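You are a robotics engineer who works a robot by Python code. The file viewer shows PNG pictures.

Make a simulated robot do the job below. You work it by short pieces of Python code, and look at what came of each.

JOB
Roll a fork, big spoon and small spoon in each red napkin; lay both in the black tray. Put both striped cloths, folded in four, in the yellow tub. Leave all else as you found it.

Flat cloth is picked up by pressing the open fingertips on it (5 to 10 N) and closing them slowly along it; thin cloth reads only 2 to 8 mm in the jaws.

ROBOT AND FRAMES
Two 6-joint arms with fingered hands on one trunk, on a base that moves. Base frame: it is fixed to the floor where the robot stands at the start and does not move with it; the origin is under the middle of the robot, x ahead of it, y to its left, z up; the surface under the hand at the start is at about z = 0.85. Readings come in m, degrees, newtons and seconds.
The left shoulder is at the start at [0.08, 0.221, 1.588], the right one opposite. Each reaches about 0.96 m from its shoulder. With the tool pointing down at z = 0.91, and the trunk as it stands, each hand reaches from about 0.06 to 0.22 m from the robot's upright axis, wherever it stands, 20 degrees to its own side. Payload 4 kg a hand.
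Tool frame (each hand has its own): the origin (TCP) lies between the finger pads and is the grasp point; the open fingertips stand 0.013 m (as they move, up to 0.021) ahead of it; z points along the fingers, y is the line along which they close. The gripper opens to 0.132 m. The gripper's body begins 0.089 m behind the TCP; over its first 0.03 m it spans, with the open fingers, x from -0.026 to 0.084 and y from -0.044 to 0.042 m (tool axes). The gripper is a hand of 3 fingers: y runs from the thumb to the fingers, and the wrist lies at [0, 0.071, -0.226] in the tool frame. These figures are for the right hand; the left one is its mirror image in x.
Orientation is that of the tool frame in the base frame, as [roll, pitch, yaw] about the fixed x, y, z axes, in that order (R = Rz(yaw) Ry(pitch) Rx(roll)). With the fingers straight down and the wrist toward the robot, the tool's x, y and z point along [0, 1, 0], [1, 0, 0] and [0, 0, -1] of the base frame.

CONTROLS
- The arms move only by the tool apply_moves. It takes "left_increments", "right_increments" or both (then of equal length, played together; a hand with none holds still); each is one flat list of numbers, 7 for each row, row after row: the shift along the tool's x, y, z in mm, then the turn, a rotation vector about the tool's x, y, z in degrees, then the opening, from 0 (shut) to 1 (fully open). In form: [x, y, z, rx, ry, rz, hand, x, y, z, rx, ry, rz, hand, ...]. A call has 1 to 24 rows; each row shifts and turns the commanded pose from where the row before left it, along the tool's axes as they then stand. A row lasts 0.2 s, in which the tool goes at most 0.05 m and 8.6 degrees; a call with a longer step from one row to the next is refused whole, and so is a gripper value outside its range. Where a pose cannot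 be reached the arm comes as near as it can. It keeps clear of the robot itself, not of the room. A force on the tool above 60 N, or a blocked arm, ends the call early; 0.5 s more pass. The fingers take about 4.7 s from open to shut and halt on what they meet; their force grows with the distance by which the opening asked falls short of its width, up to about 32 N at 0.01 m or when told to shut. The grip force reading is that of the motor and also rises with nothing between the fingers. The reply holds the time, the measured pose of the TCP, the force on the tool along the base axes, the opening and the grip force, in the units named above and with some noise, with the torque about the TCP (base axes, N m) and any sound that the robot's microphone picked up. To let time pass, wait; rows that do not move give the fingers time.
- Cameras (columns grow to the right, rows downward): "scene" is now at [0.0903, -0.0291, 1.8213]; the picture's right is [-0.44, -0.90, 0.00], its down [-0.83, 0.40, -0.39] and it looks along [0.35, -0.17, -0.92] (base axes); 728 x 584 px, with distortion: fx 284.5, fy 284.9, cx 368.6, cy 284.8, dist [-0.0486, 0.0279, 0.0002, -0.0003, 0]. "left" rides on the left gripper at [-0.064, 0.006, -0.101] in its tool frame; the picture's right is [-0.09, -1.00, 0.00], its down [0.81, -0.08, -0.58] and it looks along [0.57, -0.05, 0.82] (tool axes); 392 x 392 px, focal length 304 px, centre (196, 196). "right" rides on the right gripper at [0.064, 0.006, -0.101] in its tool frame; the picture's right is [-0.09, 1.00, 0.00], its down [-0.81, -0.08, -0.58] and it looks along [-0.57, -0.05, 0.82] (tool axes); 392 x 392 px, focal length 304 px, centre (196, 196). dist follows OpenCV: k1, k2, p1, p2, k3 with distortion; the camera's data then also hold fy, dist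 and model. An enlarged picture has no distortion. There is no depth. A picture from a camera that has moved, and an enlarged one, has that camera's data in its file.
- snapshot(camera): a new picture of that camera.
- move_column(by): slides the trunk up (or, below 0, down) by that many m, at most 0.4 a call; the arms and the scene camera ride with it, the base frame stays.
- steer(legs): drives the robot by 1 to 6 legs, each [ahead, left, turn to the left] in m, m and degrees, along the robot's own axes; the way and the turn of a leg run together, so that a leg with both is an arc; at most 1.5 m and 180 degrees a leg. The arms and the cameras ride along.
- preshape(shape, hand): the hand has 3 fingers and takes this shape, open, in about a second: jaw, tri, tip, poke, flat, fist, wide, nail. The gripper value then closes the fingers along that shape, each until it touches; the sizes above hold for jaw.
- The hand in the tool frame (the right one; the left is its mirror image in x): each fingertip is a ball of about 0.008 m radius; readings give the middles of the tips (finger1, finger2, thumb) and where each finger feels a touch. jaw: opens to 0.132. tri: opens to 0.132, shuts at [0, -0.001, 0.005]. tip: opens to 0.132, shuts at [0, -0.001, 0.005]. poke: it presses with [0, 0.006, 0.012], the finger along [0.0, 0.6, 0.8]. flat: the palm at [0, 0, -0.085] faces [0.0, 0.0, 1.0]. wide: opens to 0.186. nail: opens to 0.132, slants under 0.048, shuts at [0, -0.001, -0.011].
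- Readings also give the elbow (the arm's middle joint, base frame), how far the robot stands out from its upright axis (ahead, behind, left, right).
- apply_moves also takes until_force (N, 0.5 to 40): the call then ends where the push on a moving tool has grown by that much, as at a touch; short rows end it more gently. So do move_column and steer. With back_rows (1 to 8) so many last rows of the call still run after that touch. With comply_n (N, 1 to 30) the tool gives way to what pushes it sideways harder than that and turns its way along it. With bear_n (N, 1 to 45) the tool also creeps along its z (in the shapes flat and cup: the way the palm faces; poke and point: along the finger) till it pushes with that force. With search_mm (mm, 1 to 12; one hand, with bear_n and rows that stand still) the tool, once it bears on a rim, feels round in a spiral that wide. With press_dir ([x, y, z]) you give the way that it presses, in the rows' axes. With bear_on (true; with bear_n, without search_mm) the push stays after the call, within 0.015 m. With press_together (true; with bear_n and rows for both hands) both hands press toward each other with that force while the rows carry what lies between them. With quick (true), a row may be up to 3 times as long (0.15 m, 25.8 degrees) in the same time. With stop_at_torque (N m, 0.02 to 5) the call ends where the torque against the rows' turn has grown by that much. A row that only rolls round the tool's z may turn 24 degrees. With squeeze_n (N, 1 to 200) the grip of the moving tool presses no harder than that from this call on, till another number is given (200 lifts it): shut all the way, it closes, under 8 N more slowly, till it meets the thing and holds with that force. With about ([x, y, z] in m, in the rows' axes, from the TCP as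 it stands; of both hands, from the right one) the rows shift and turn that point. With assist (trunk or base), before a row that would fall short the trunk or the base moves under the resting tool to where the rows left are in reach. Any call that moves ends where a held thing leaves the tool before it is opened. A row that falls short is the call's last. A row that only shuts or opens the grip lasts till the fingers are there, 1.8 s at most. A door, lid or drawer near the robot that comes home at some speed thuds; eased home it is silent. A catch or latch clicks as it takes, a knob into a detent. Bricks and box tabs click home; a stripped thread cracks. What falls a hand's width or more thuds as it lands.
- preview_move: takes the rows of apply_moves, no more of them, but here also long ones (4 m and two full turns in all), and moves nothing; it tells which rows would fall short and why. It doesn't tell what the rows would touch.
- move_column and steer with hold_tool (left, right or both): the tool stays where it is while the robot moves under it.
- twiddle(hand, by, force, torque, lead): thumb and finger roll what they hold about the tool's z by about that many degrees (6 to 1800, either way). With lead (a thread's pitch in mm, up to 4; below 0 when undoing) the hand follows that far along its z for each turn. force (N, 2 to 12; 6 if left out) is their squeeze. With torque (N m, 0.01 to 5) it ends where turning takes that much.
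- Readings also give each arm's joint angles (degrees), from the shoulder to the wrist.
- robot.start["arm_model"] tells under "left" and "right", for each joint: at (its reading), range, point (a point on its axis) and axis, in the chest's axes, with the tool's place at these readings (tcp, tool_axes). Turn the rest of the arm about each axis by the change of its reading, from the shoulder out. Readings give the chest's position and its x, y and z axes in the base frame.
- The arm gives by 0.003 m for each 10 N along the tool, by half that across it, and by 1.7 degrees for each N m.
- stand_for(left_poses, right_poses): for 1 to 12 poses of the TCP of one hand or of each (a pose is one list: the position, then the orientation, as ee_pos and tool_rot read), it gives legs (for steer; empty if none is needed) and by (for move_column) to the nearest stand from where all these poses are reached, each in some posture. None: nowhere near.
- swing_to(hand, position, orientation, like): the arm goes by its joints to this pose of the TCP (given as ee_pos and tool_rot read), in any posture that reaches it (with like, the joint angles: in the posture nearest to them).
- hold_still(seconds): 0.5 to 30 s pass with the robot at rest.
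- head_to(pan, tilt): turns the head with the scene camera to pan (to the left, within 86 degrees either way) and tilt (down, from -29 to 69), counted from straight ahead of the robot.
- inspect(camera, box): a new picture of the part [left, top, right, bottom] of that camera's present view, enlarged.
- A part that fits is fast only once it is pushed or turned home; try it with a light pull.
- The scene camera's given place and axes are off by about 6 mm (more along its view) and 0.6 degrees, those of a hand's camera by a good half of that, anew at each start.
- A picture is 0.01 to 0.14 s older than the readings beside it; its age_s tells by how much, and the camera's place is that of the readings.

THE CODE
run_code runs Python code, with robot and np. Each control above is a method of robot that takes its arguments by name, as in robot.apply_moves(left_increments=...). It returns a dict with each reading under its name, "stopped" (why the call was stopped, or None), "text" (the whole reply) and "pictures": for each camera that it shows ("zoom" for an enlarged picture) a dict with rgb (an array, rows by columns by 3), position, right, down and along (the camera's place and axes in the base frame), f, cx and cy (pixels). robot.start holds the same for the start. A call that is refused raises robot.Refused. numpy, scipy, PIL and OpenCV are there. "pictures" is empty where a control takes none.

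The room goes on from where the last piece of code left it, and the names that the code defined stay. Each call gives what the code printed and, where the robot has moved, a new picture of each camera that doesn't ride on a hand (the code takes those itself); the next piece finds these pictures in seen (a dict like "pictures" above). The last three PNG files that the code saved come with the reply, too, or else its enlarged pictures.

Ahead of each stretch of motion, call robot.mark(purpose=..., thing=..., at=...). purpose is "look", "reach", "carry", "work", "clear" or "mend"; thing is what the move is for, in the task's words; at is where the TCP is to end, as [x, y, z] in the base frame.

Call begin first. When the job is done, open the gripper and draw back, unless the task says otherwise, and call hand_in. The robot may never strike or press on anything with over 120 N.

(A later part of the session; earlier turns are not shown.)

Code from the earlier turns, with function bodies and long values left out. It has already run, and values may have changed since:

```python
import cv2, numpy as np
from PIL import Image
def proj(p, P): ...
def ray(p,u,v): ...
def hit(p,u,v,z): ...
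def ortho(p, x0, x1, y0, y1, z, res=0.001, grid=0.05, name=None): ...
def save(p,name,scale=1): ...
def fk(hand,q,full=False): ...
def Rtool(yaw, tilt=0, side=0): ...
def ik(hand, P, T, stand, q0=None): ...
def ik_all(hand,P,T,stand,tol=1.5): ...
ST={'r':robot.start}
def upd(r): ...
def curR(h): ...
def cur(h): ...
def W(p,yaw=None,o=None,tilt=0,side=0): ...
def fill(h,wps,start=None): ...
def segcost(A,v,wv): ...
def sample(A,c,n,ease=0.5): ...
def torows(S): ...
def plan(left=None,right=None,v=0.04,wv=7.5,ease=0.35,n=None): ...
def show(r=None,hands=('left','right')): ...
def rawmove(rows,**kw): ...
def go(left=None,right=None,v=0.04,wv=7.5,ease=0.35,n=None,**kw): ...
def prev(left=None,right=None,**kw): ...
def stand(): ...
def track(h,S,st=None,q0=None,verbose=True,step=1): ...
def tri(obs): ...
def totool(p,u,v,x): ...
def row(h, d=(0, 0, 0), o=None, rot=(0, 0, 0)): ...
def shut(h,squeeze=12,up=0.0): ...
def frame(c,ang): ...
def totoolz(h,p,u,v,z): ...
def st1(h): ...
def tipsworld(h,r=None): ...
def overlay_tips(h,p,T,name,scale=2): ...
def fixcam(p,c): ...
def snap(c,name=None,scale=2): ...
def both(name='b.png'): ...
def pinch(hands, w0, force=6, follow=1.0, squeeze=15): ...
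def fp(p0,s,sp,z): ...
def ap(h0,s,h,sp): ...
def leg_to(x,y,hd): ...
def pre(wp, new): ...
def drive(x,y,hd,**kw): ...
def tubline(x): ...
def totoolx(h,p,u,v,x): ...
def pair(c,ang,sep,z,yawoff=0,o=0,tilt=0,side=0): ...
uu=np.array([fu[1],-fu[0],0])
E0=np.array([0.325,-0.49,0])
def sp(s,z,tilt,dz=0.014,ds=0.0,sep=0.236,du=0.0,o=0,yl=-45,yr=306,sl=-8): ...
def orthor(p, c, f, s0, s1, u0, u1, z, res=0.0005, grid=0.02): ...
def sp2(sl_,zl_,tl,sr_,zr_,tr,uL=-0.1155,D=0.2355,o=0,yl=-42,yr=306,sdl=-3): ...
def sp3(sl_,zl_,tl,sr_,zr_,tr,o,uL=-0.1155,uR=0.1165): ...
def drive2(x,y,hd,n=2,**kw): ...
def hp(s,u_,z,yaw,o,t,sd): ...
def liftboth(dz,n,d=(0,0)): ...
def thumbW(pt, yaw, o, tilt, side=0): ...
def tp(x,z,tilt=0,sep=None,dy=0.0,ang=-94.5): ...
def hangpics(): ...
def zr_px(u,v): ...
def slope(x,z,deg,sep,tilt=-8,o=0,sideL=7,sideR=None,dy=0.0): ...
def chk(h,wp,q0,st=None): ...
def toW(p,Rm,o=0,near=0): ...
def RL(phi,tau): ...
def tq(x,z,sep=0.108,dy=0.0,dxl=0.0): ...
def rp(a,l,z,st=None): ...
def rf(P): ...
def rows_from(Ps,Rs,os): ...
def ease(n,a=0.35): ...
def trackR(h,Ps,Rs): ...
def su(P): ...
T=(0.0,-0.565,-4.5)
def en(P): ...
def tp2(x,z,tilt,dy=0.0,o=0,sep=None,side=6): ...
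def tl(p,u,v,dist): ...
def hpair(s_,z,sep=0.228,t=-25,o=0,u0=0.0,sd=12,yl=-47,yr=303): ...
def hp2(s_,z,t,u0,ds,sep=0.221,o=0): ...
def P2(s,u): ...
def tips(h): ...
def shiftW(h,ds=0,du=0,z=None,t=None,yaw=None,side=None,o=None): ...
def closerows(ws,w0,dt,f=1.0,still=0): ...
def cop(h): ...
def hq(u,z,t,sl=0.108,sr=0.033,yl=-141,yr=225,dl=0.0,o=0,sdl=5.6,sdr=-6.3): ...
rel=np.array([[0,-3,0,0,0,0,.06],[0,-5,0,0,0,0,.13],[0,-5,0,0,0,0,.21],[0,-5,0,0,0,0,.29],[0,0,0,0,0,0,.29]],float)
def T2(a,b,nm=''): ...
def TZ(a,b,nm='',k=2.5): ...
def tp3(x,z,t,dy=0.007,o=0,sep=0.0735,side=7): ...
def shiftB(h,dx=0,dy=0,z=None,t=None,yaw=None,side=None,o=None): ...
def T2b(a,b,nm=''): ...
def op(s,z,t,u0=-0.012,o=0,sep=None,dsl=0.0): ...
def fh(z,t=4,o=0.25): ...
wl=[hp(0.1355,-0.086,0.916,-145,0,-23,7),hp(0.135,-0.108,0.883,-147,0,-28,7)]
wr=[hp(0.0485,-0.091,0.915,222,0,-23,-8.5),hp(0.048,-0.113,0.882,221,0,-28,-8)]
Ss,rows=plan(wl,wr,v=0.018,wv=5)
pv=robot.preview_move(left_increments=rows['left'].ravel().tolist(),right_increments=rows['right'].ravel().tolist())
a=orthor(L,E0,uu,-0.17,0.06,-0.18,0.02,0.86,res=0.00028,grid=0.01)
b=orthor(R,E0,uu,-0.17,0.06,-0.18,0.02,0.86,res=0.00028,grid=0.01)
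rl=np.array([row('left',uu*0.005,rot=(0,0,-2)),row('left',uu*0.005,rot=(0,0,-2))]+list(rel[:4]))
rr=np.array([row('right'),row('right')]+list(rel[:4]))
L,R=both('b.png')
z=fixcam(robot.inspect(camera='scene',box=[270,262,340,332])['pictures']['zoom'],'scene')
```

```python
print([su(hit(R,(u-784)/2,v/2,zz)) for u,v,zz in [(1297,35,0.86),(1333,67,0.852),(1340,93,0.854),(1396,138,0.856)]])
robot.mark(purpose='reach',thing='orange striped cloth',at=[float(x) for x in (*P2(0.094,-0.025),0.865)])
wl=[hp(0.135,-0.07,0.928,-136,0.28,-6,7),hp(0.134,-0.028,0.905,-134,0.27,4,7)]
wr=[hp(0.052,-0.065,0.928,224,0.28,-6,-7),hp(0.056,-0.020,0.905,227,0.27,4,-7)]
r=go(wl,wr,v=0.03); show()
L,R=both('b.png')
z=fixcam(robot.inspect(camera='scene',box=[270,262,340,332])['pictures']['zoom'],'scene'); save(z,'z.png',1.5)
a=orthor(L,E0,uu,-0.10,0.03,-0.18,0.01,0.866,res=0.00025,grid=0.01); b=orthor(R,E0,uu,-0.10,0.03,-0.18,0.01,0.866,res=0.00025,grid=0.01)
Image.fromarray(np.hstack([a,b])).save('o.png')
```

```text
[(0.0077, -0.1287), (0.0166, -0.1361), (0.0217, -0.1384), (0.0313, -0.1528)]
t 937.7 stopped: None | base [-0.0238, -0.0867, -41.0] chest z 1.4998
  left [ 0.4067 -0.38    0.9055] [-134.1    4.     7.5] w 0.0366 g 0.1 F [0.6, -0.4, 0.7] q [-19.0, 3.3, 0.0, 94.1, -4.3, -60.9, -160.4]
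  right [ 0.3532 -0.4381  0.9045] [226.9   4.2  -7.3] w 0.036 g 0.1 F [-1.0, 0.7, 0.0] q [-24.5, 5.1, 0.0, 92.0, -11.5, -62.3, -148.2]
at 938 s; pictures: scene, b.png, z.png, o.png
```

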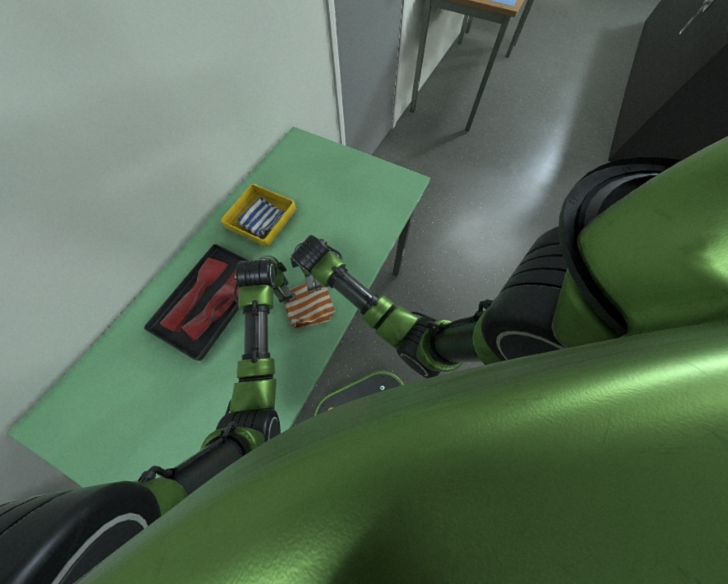

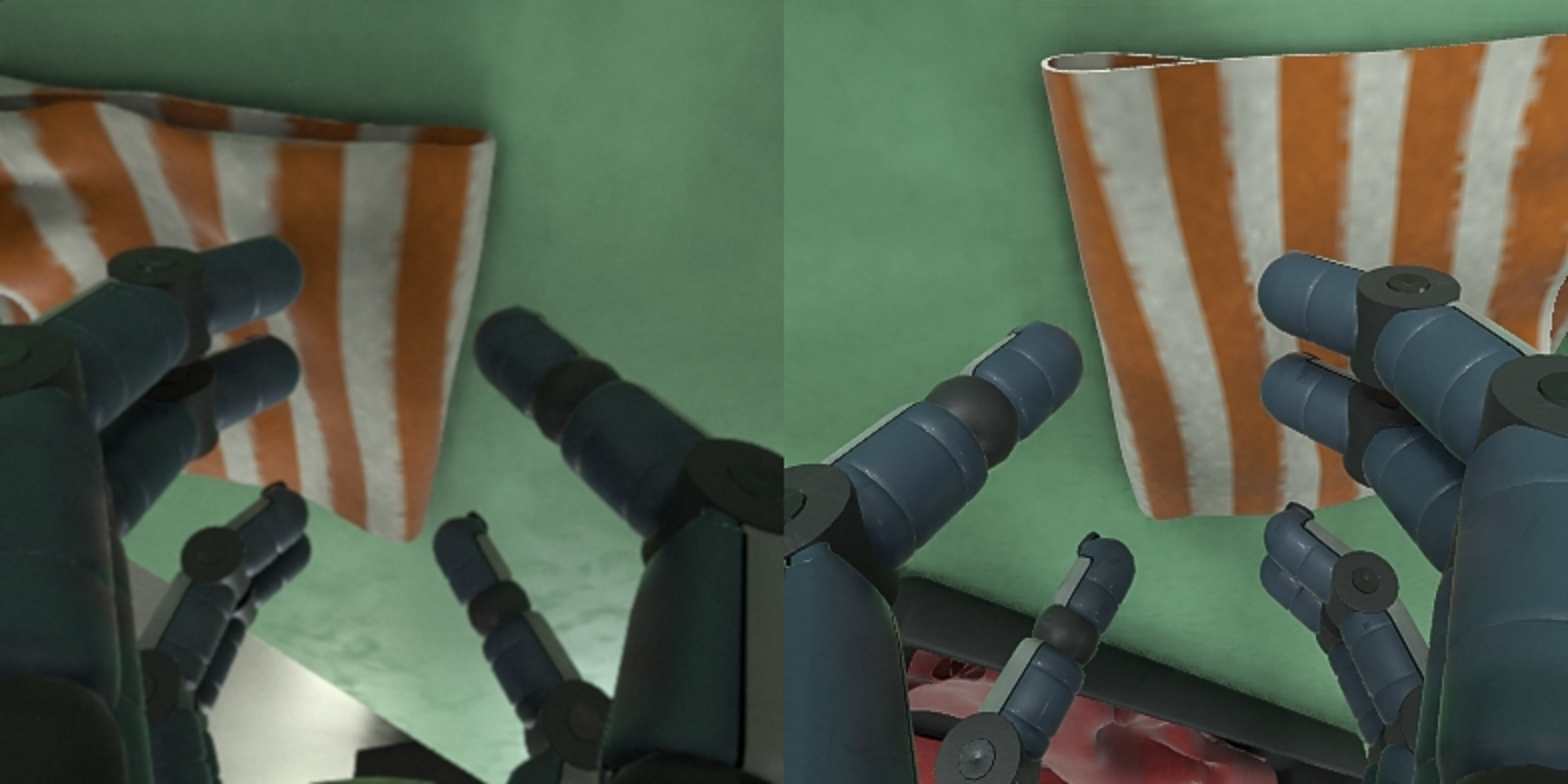

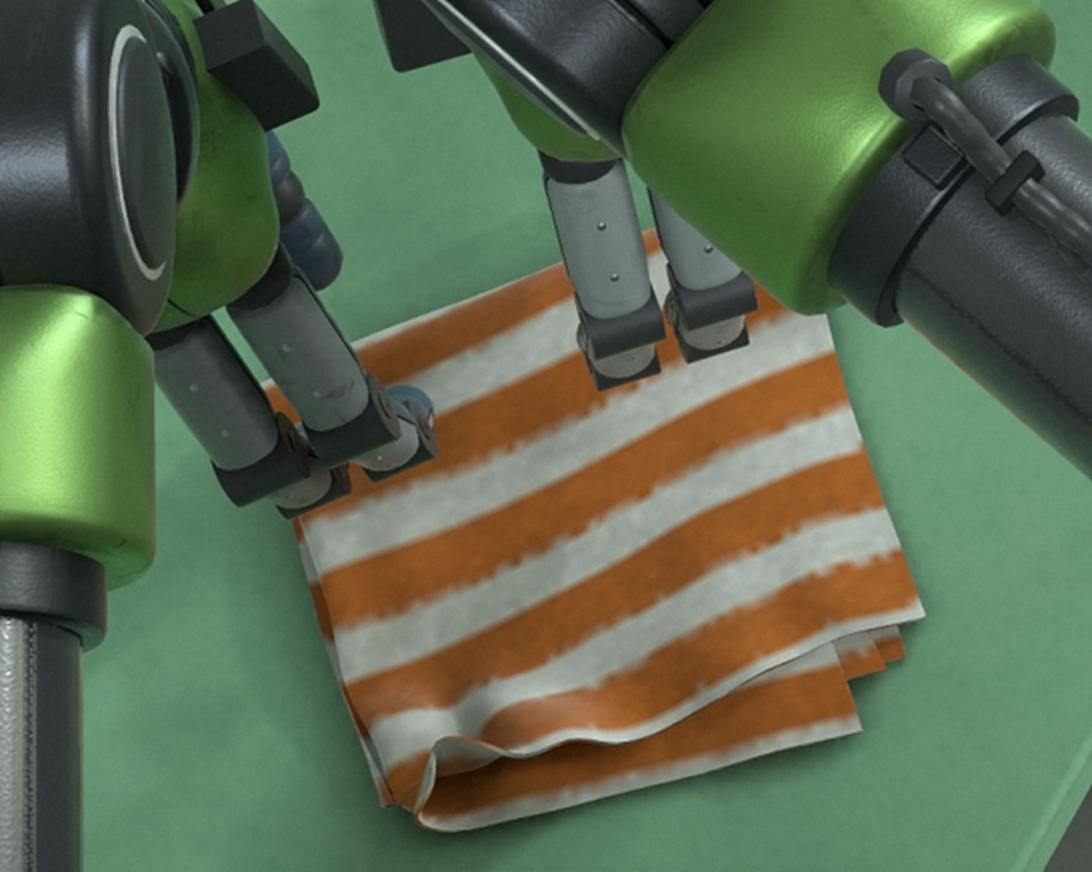

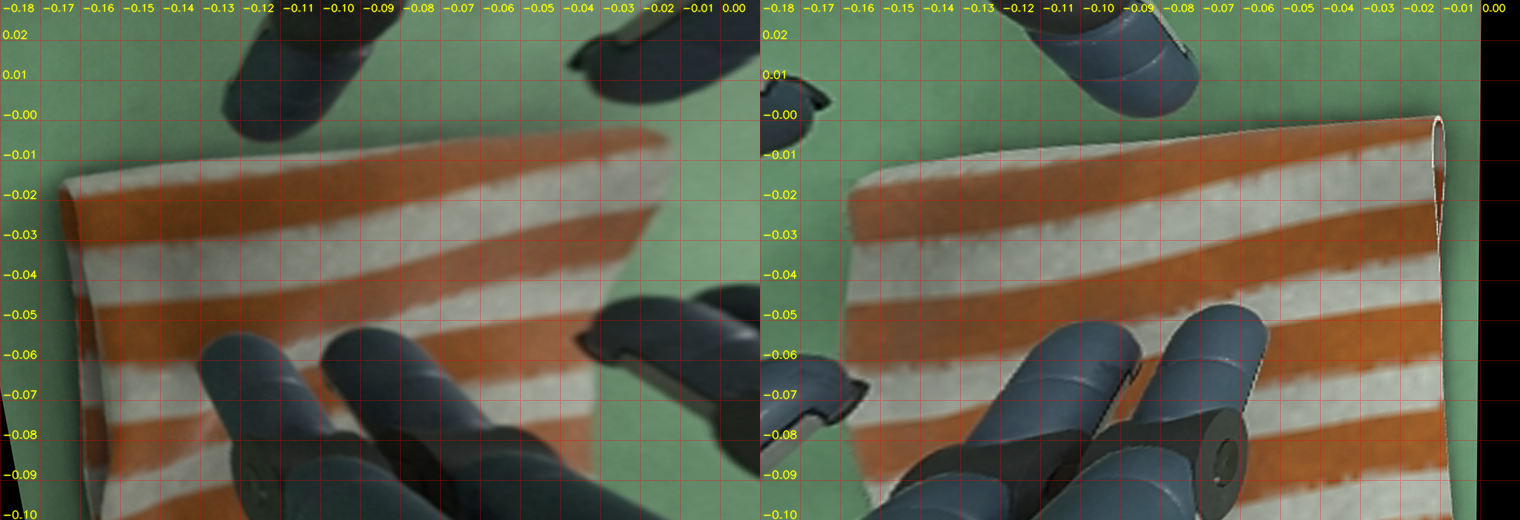

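```python
wl0,wr0=0.034,0.037
Lp=thumbW((*P2(0.1355,0.0),0.8635),-134,wl0/0.132,4.5,7); Rp=thumbW((*P2(0.0585,0.0075),0.8635),226.5,wr0/0.132,4.5,-7)
r=go([Lp],[Rp],v=0.015)
r=upd(robot.hold_still(seconds=0.5)); T0={h:(np.array(r[h+'_contact_force']),np.array(r[h+'_wrist_torque'])) for h in ('left','right')}
robot.mark(purpose='work',thing='orange striped cloth',at=[float(x) for x in (*P2(0.094,-0.038),0.865)])
rl=closerows([0.030,0.026,0.022,0.019,0.016],wl0,[0.5,0.6,0.8,0.8,0.8],still=4)+[[0,0,0,0,0,0,0.016/0.132]]
rr=closerows([0.033,0.028,0.024,0.020,0.016],wr0,[0.3,0.6,0.8,0.9,0.9],still=4)+[[0,0,0,0,0,0,0.016/0.132]]
r=rawmove({'left':np.array(rl,float),'right':np.array(rr,float)},bear_n=7,squeeze_n=22)
for h in ('left','right'): cop(h); print([(su(t),round(t[2],4)) for t in tips(h)])
L,R=both('b.png')
```

```text
left dF [ 1.  -0.2 -6.9] dT [-0.031 -0.134 -0.022] cop y 0.0048 w 0.0102 None
[((0.1417, -0.0438), np.float64(0.8627)), ((0.1179, -0.0452), np.float64(0.8636)), ((0.1328, -0.0237), np.float64(0.8618))]
right dF [-1.1 -0.3 -6.7] dT [-0.076  0.086  0.041] cop y 0.0119 w 0.0152 [None, None, [0.0054, -0.0131, 0.0131]]
[((0.0439, -0.0395), np.float64(0.8618)), ((0.0678, -0.0428), np.float64(0.8644)), ((0.0587, -0.0176), np.float64(0.8618))]
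at 943 s; pictures: scene, b.png
```

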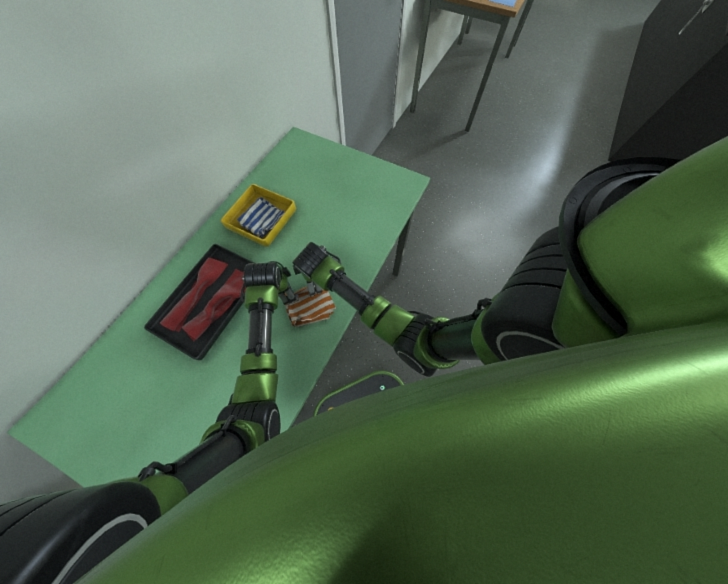

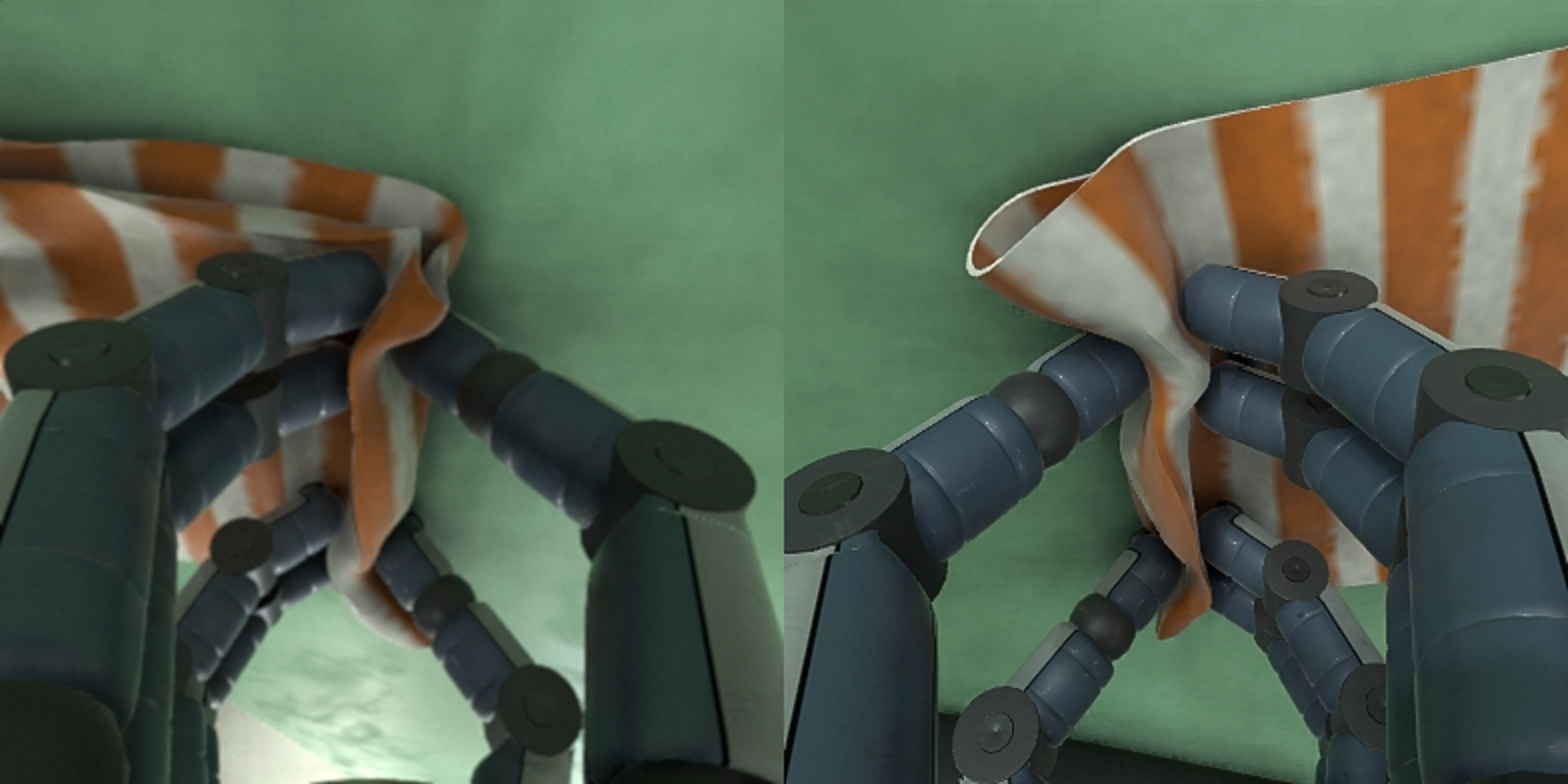

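```python
L,R=both('b.png')
print(cur('left'),cur('right'))
```

```text
[   0.4018   -0.3784    0.865  -134.0137    7.8473    6.6627    0.1212] [  0.3479  -0.4307   0.8649 226.7156   7.7464  -6.762    0.1212]
at 943 s; pictures: b.png
```

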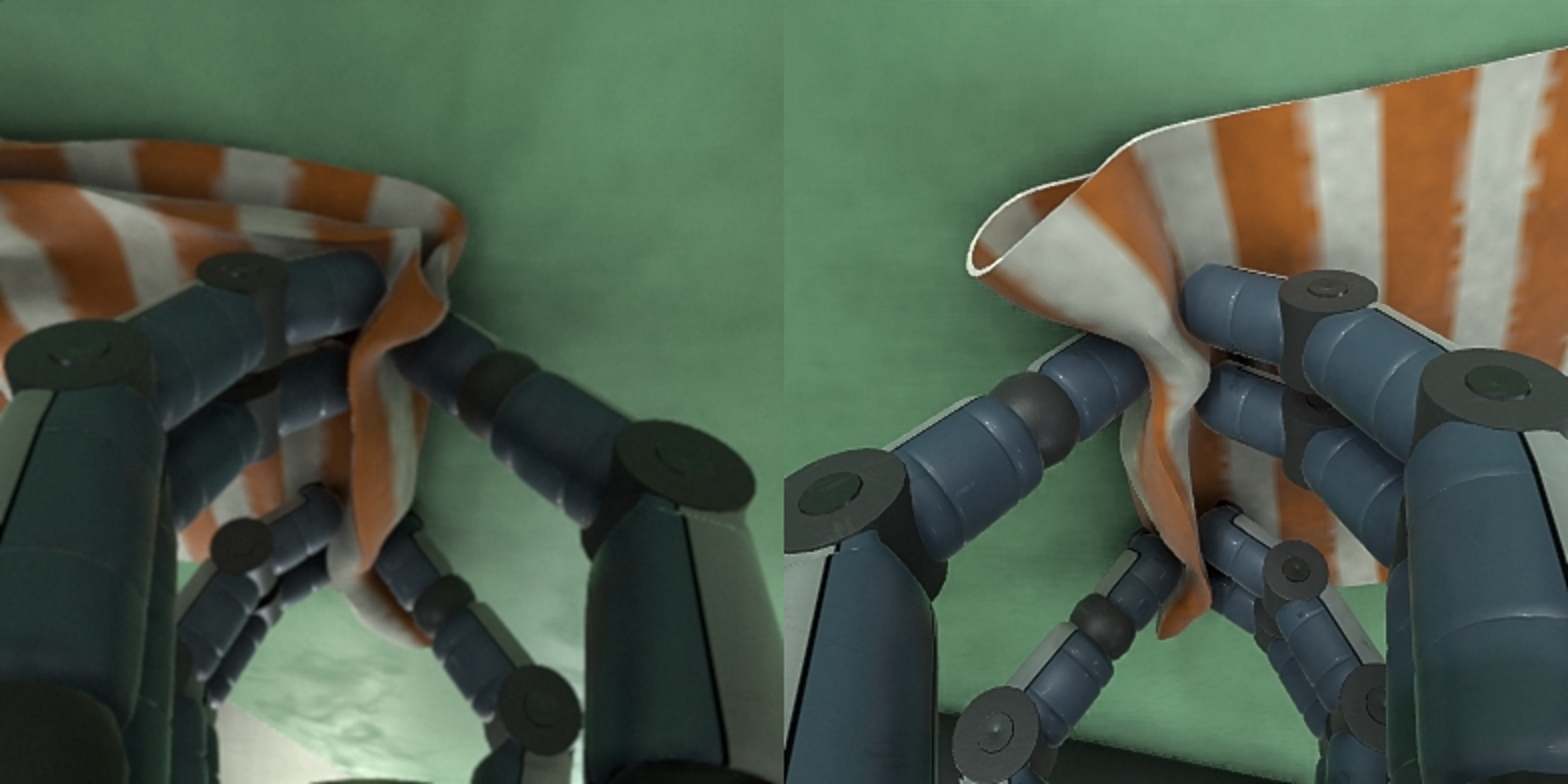

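```python
robot.mark(purpose='reach',thing='orange striped cloth',at=[float(x) for x in cur('right')[:3]])
rows=closerows([0.013,0.009,0.005,0.0],0.016,[0.6,0.6,0.4,0.0],f=0.5)+[[0]*7]*2
r=rawmove({'left':rows,'right':rows},bear_n=6,squeeze_n=22)
show(r)
L,R=both('b.png')
print(su(cur('left')[:3]),su(cur('right')[:3]),np.linalg.norm(cur('left')[:2]-cur('right')[:2]))
```

```text
t 944.2 stopped: None | base [-0.0238, -0.0867, -41.0] chest z 1.4998
  left [ 0.3994 -0.3758  0.8653] [-134.6    9.7    6.7] w 0.0081 g 22.0 F [1.1, -2.2, 4.4] q [-19.1, 6.1, 0.0, 84.9, -3.2, -60.2, -160.9]
  right [ 0.3462 -0.428   0.8652] [227.2   9.2  -7. ] w 0.0102 g 21.9 F [1.4, 0.0, 5.0] q [-24.5, 6.7, 0.0, 84.0, -9.6, -60.6, -148.2]
(0.1313, -0.0365) (0.0569, -0.0325) 0.07453240905807348
at 944 s; pictures: scene, b.png
```

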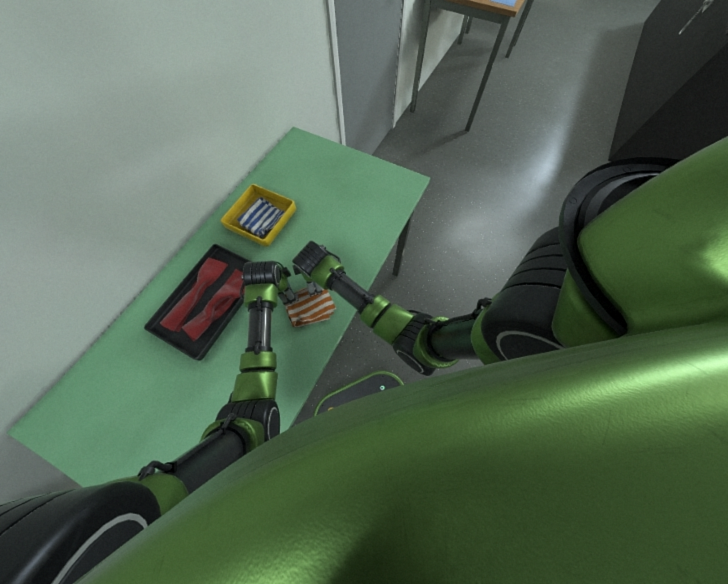

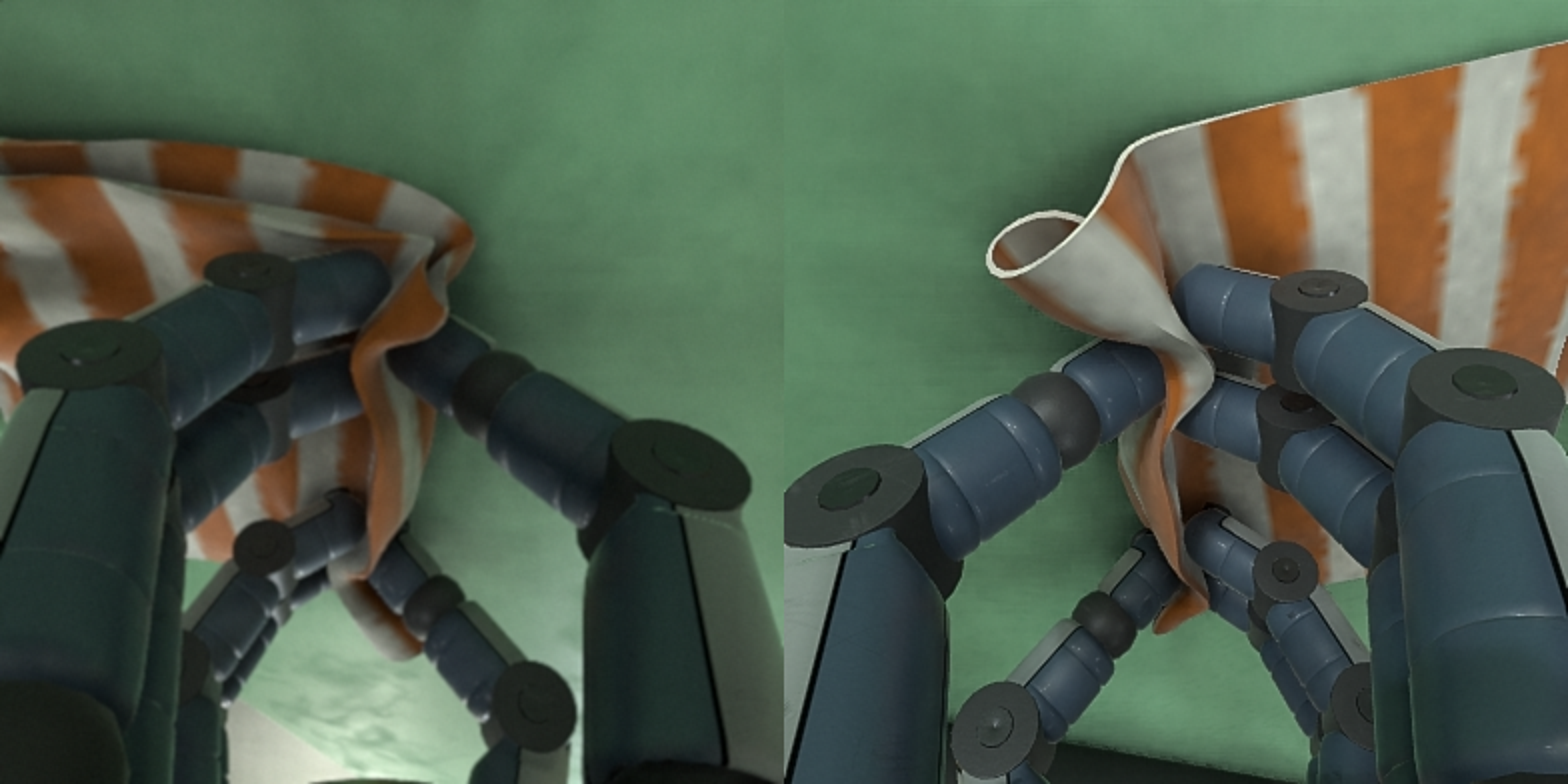

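```python
Lc,Rc=[pre(w,T) for w in tp3(0.505,1.045,3,dy=0.008,sep=0.073)]
print(Lc,Rc,cur('left'),cur('right'))
robot.mark(purpose='carry',thing='orange striped cloth',at=[float(x) for x in Rc[:3]])
r=go([shiftW('left',-0.0007,-0.004,0.90,t=8),Lc],[shiftW('right',0.0007,-0.004,0.90,t=8),Rc],v=0.022)
show(r); print(r['text'][:300])
L,R=both('b.png')
z=robot.inspect(camera='scene',box=[235,220,355,340])['pictures']['zoom']; Image.fromarray(z['rgb']).save('z.png')
```

```text
[   0.3906   -0.3805    1.045  -133.        3.        7.        0.    ] [  0.3427  -0.4356   1.045  229.       3.      -7.       0.    ] [   0.3994   -0.3758    0.8653 -134.6373    9.7344    6.6969    0.    ] [  0.3462  -0.428    0.8652 227.227    9.2321  -6.991    0.    ]
t 947.3 stopped: None | base [-0.0238, -0.0867, -41.0] chest z 1.4998
  left [ 0.3899 -0.3784  1.0428] [-132.9    3.3    7.2] w 0.0071 g 22.1 F [0.2, -0.9, 0.5] q [-21.5, 6.0, 0.0, 114.4, -6.3, -83.5, -159.1]
  right [ 0.3415 -0.4353  1.0417] [229.    3.4  -6.6] w 0.0084 g 9.7 F [-0.1, 1.3, -0.2] q [-24.7, 7.4, 0.0, 112.6, -9.9, -84.0, -154.8]
time_s: 947.3
left_ee_pos: [0.3899, -0.3784, 1.0428]
left_tool_rot: [176.7, -7.2, -132.5]
left_contact_force: [0.2, -0.9, 0.5]
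left_wrist_torque: [0.05, 0.1, -0.02]
left_width: 0.0071
left_grasp_force: 22.1
left_shape: jaw
left_fingertips: [[-0.0128, 0.0073, 0.0031], [0.0122, 0.0072, 0.0033], [0.000
at 948 s; pictures: scene, b.png, z.png
```

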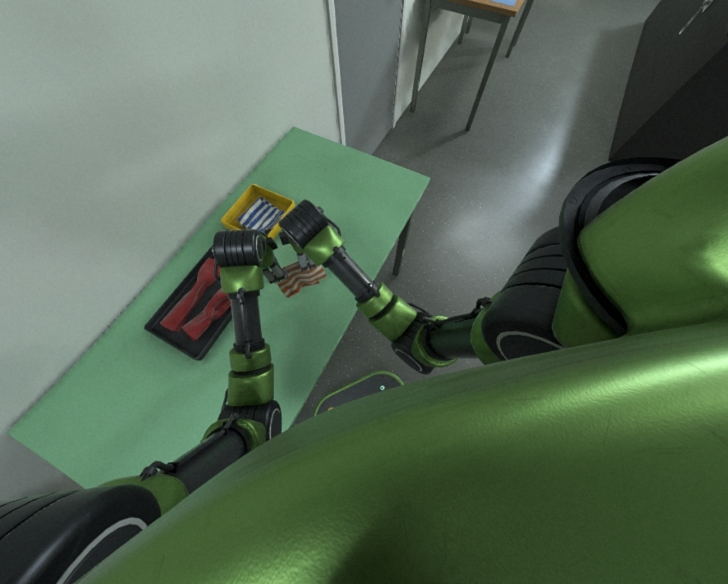

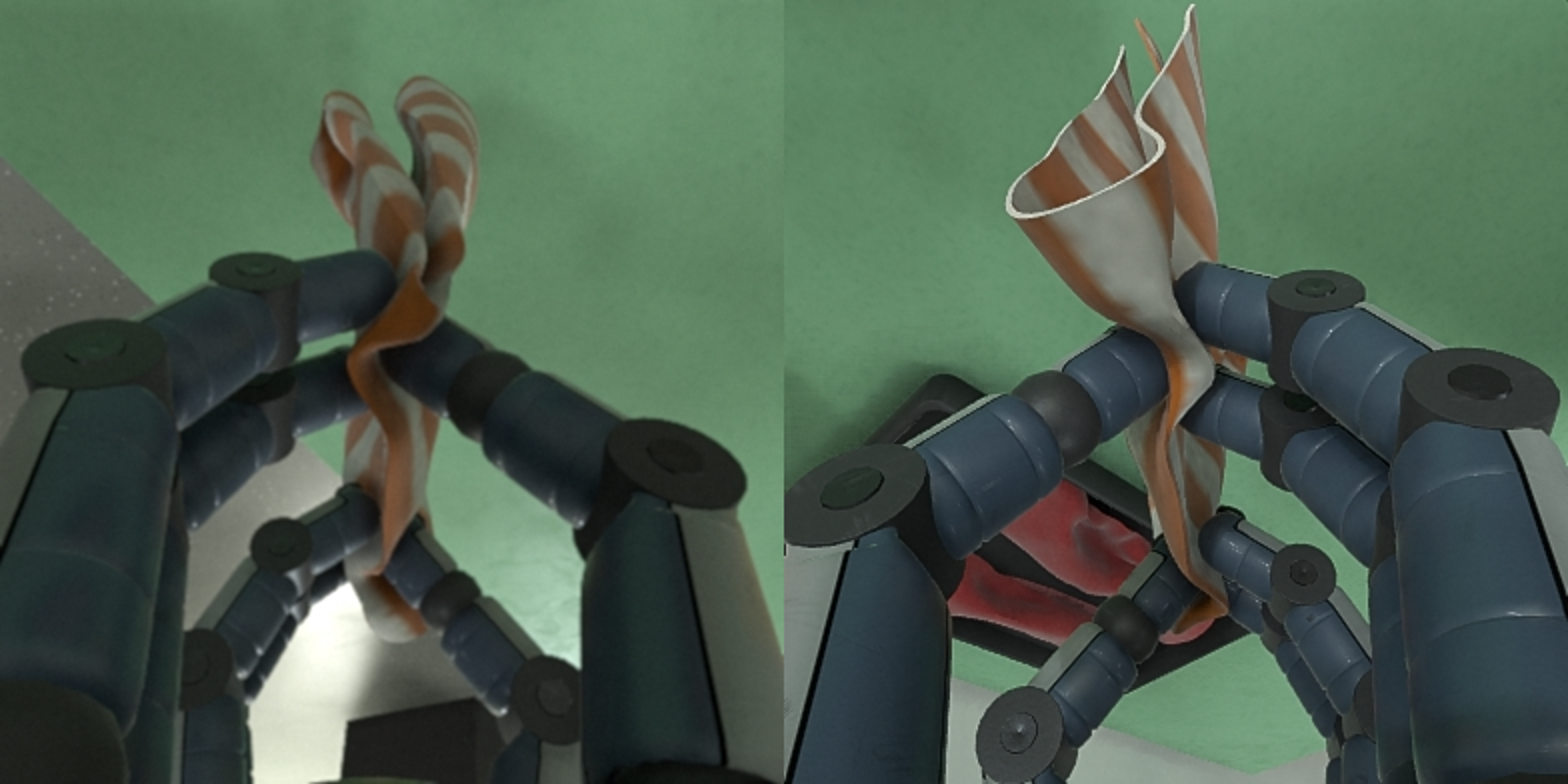

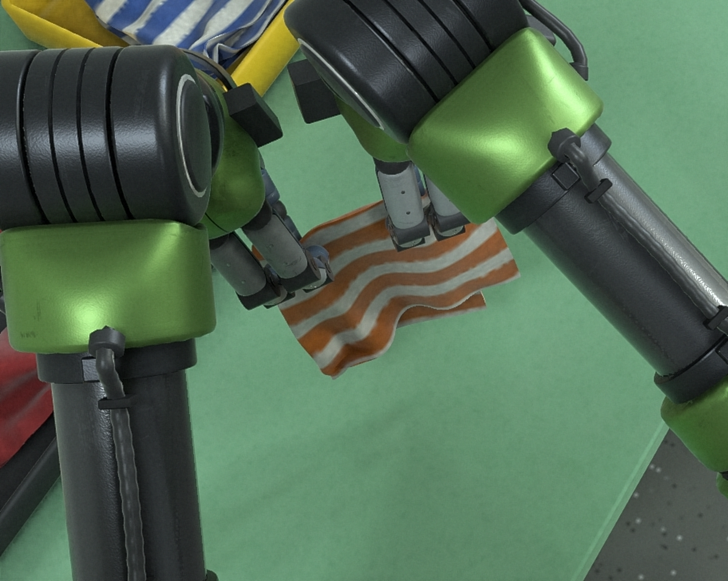

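```python
zr=robot.inspect(camera='right',box=[90,0,250,160])['pictures']['zoom']; 
zl=robot.inspect(camera='left',box=[120,20,280,180])['pictures']['zoom']
print(zr['rgb'].shape)
Image.fromarray(np.hstack([zl['rgb'],zr['rgb']])).resize((1568,784),Image.BICUBIC).save('b.png')
z=robot.inspect(camera='scene',box=[265,245,335,305])['pictures']['zoom']; Image.fromarray(z['rgb']).save('z.png'); print(z['rgb'].shape)
```

```text
(392, 392, 3)
(581, 728, 3)
at 948 s; pictures: b.png, z.png
```

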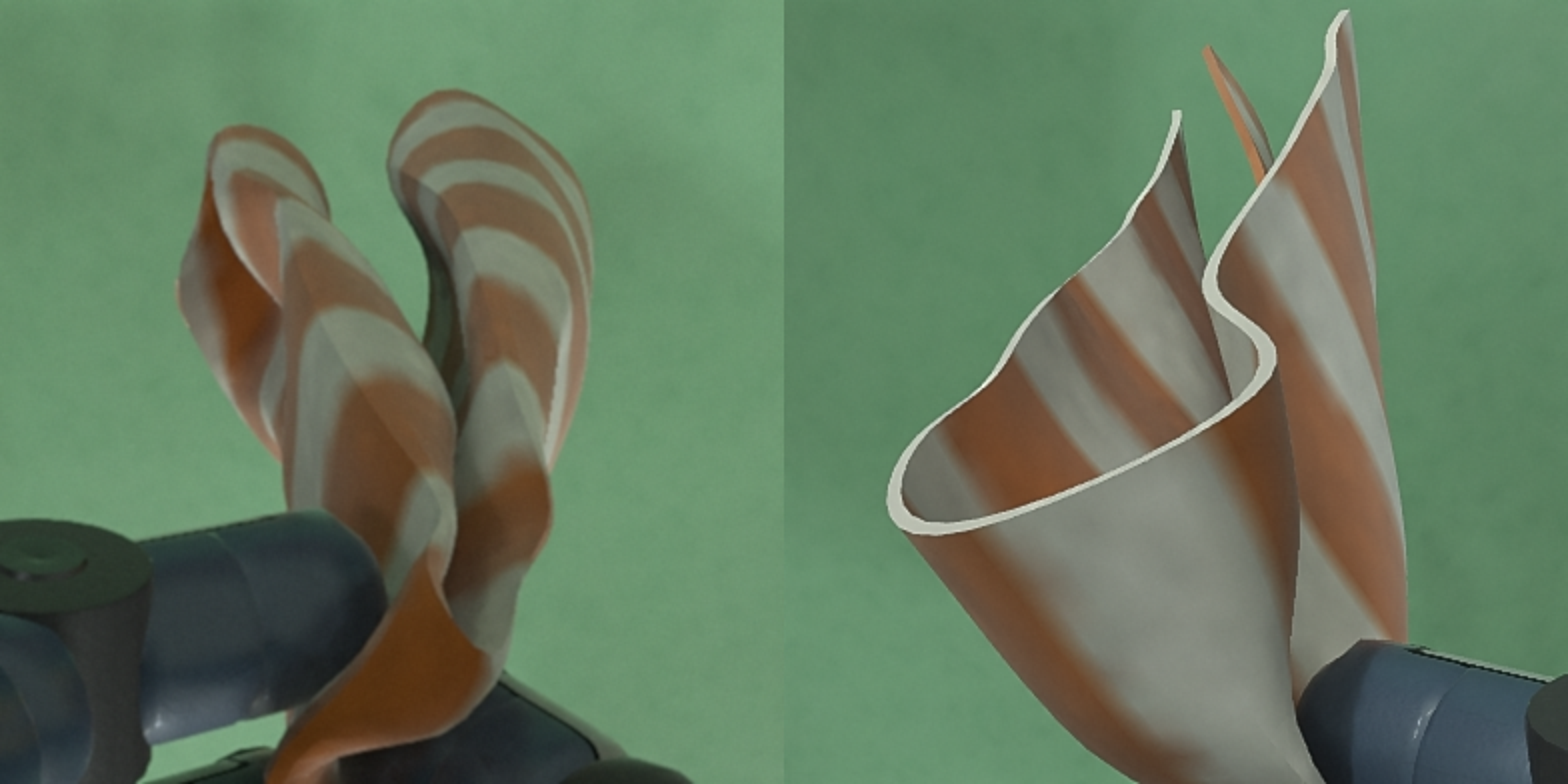

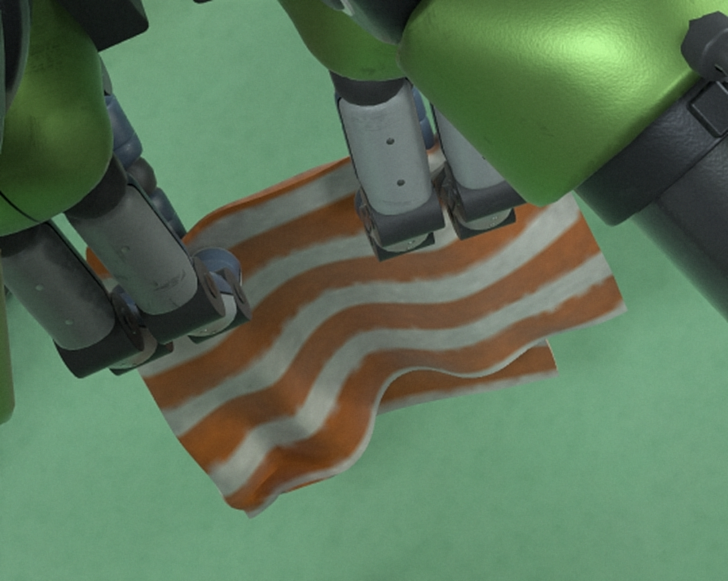

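```python
zr2=fixcam(zr,'right'); zl2=fixcam(zl,'left'); zs=fixcam(z,'scene')
for nm,o in [('front',[(zs,626,310),(zr2,280.5,5)]),('inner',[(zs,557,372),(zr2,212,23)]),('left',[(zs,246,515),(zl2,89,150)]),('left2',[(zs,224,497),(zl2,118,63)])]:
    X,e=tri(o); print(nm,np.round(X,4),su(X),e)
print(su(cur('left')[:3]),su(cur('right')[:3]))
r=ST['r']; print(r['right_width'],r['right_grasp_force'],r['left_width'],r['left_grasp_force'])
print([k for k in r.keys()])
print(r['text'])
```

```text
front [ 0.2981 -0.4552  0.9241] (0.0028, -0.0439) [array([-9.3,  0.1]), array([  3.4, -14.1])]
inner [ 0.3264 -0.4525  0.854 ] (0.0258, -0.0272) [array([11.1,  0.1]), array([-2.9, 13.2])]
left [ 0.3646 -0.3502  0.9458] (0.1222, -0.0787) [array([ 14.2, -27.1]), array([-21.6, -32.6])]
left2 [ 0.3795 -0.3483  0.9314] (0.1346, -0.0702) [array([ 3.1, -4.8]), array([-3.5, -6.6])]
(0.1225, -0.0408) (0.0486, -0.0301)
0.0084 9.7 0.0071 22.1
['stopped', 'text', 'time_s', 'left_ee_pos', 'left_tool_rot', 'left_contact_force', 'left_wrist_torque', 'left_width', 'left_grasp_force', 'left_shape', 'left_fingertips', 'left_joint angles', 'left_elbow', 'right_ee_pos', 'right_tool_rot', 'right_contact_force', 'right_wrist_torque', 'right_width', 'right_grasp_force', 'right_shape', 'right_fingertips', 'right_joint angles', 'right_elbow', "left joints allow a turn about the tool's z of", "right joints allow a turn about the tool's z of", 'trunk travel left (down, up)', 'robot x, y, heading', 'stands out', 'chest position', 'chest axes', 'head pan, tilt', 'pictures']
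time_s: 947.3
left_ee_pos: [0.3899, -0.3784, 1.0428]
left_tool_rot: [176.7, -7.2, -132.5]
left_contact_force: [0.2, -0.9, 0.5]
left_wrist_torque: [0.05, 0.1, -0.02]
left_width: 0.0071
left_grasp_force: 22.1
left_shape: jaw
left_fingertips: [[-0.0128, 0.0073, 0.0031], [0.0122, 0.0072, 0.0033], [0.0003, -0.0072, 0.0012]]
left_joint angles: [-21.5, 6.0, 0.0, 114.4, -6.3, -83.5, -159.1]
left_elbow: [0.219, -0.038, 1.131]
right_ee_pos: [0.3415, -0.4353, 1.0417]
right_tool_rot: [176.6, 6.6, -131.4]
right_contact_force: [-0.1, 1.3, -0.2]
right_wrist_torque: [-0.13, -0.11, -0.03]
right_width: 0.0084
right_grasp_force: 9.7
right_shape: jaw
right_fingertips: [[0.012, 0.009, 0.0041], [-0.0119, 0.0069, 0.0032], [0.0, -0.0071, 0.0011]]
right_joint angles: [-24.7, 7.4, 0.0, 112.6, -9.9, -84.0, -154.8]
right_elbow: [-0.023, -0.328, 1.133]
left joints allow a turn about the tool's z of: [10.0, -40.0]
right joints allow a turn about the tool's z of: [40.0, -10.0]
trunk travel left (down, up): [-0.752, 0.088]
robot x, y, heading: [-0.0238, -0.0867, -41.0]
stands out: [0.56, 0.29, 0.31, 0.32]
chest position: [-0.0192, -0.0865, 1.4998]
chest axes: [[0.756, -0.6546, -0.0021], [0.6546, 0.756, 0.0], [0.0016, -0.0014, 1.0]]
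head pan, tilt: [-25.9, 66.6]
at 948 s; pictures: none, as the robot has not moved
```

```python
from PIL import ImageDraw
L=snap('left'); R=snap('right')
imR=Image.fromarray(zr['rgb']).resize((784,784),Image.BICUBIC); imL=Image.fromarray(zl['rgb']).resize((784,784),Image.BICUBIC)
dR=ImageDraw.Draw(imR); dL=ImageDraw.Draw(imL)
for nm,(u,v),c in [('front',(626,310),'red'),('inner',(557,372),'blue'),('inner2',(385,412),'cyan'),('left',(246,515),'yellow')]:
    for zz in np.arange(0.86,0.97,0.02):
        P=hit(zs,u,v,zz); a=proj(zr2,P)*2; b=proj(zl2,P)*2
        dR.ellipse([a[0]-3,a[1]-3,a[0]+3,a[1]+3],fill=c); dR.text((a[0]+4,a[1]+2),'%.2f'%zz,fill=c)
        dL.ellipse([b[0]-3,b[1]-3,b[0]+3,b[1]+3],fill=c); dL.text((b[0]+4,b[1]+2),'%.2f'%zz,fill=c)
        print(nm,round(zz,2),su(P),np.round(a),np.round(b))
Image.fromarray(np.hstack([np.array(imL),np.array(imR)])).save('b.png')
```

```text
front 0.86 (0.0004, -0.0133) [ 325. -116.] [445. 701.]
front 0.88 (0.0002, -0.0232) [392. -98.] [398. 747.]
front 0.9 (0.0001, -0.033) [468. -77.] [346. 797.]
front 0.92 (-0.0001, -0.0428) [557. -52.] [288. 852.]
front 0.94 (-0.0002, -0.0526) [661. -23.] [224. 914.]
front 0.96 (-0.0004, -0.0624) [785.  11.] [152. 983.]
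inner 0.86 (0.0293, -0.0288) [429. 105.] [404. 579.]
inner 0.88 (0.0285, -0.0383) [494. 130.] [353. 625.]
inner 0.9 (0.0276, -0.0477) [568. 160.] [296. 675.]
inner 0.92 (0.0268, -0.0572) [653. 194.] [233. 731.]
inner 0.94 (0.026, -0.0667) [752. 233.] [163. 794.]
inner 0.96 (0.0252, -0.0761) [867. 279.] [ 84. 864.]
inner2 0.86 (0.0894, -0.0249) [408. 462.] [491. 311.]
inner2 0.88 (0.0872, -0.0345) [463. 497.] [434. 356.]
inner2 0.9 (0.085, -0.044) [525. 535.] [372. 405.]
inner2 0.92 (0.0828, -0.0536) [595. 579.] [301. 461.]
inner2 0.94 (0.0806, -0.0631) [675. 629.] [222. 523.]
inner2 0.96 (0.0784, -0.0727) [767. 687.] [132. 594.]
left 0.86 (0.1428, -0.0473) [515. 705.] [437. -37.]
left 0.88 (0.1394, -0.0563) [566. 743.] [370.   3.]
left 0.9 (0.1359, -0.0654) [624. 785.] [294.  47.]
left 0.92 (0.1325, -0.0744) [689. 832.] [208.  98.]
left 0.94 (0.1291, -0.0835) [762. 885.] [111. 155.]
left 0.96 (0.1257, -0.0925) [845. 946.] [ -1. 221.]
at 948 s; pictures: b.png
```

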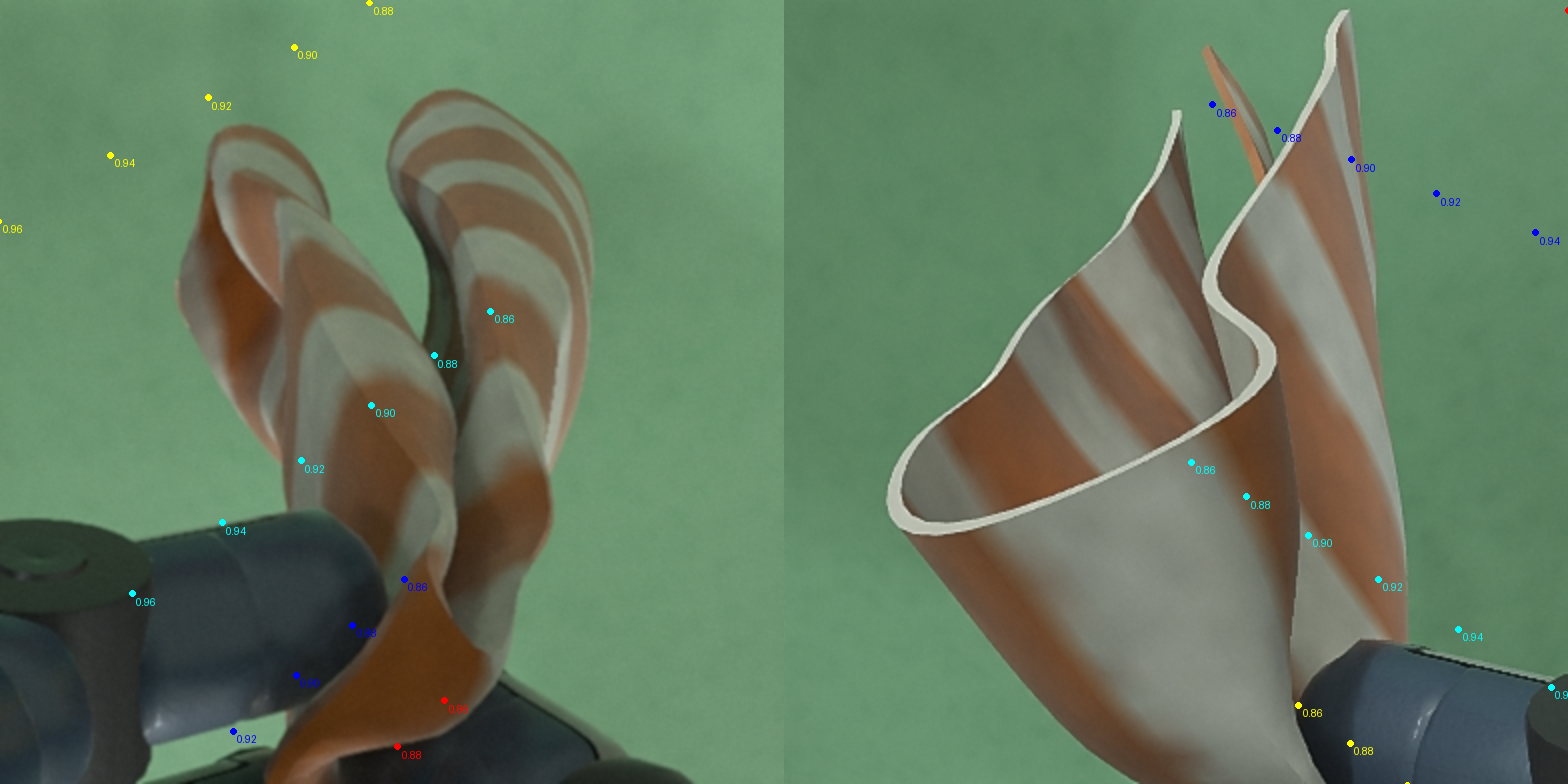

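```python
robot.mark(purpose='carry',thing='orange striped cloth',at=[float(x) for x in tp3(0.505,1.017,3,dy=0.008,sep=0.073)[1][:3]])
r=drive2(*T)
r=upd(robot.move_column(by=-0.024)); show(r)
L,R=both('b.png')
z=robot.inspect(camera='scene',box=[215,185,345,295])['pictures']['zoom']; Image.fromarray(z['rgb']).save('z.png')
```

```text
t 951.4 stopped: None | base [0.0034, -0.5662, -4.0] chest z 1.4998
  left [ 0.5084 -0.5574  1.0423] [-96.4   3.1   6.9] w 0.0071 g 22.3 F [0.2, -0.9, 0.9] q [-21.6, 6.0, 0.0, 114.4, -6.7, -83.3, -159.2]
  right [ 0.5031 -0.6323  1.0412] [265.5   3.3  -6.9] w 0.0084 g 9.9 F [-0.9, 1.0, 0.0] q [-24.6, 7.2, 0.0, 112.7, -9.7, -83.7, -154.8]
t 952.5 stopped: None | base [0.0034, -0.566, -4.0] chest z 1.4753
  left [ 0.5081 -0.5558  1.0195] [-96.4   3.    7. ] w 0.0071 g 21.2 F [0.4, -0.2, 1.1] q [-21.6, 6.0, 0.0, 114.6, -6.7, -83.5, -159.2]
  right [ 0.5028 -0.6303  1.0177] [265.5   3.2  -6.8] w 0.0084 g 10.2 F [-0.8, 0.9, 0.0] q [-24.6, 7.3, 0.0, 112.7, -9.7, -83.8, -154.8]
at 953 s; pictures: scene, b.png, z.png
```

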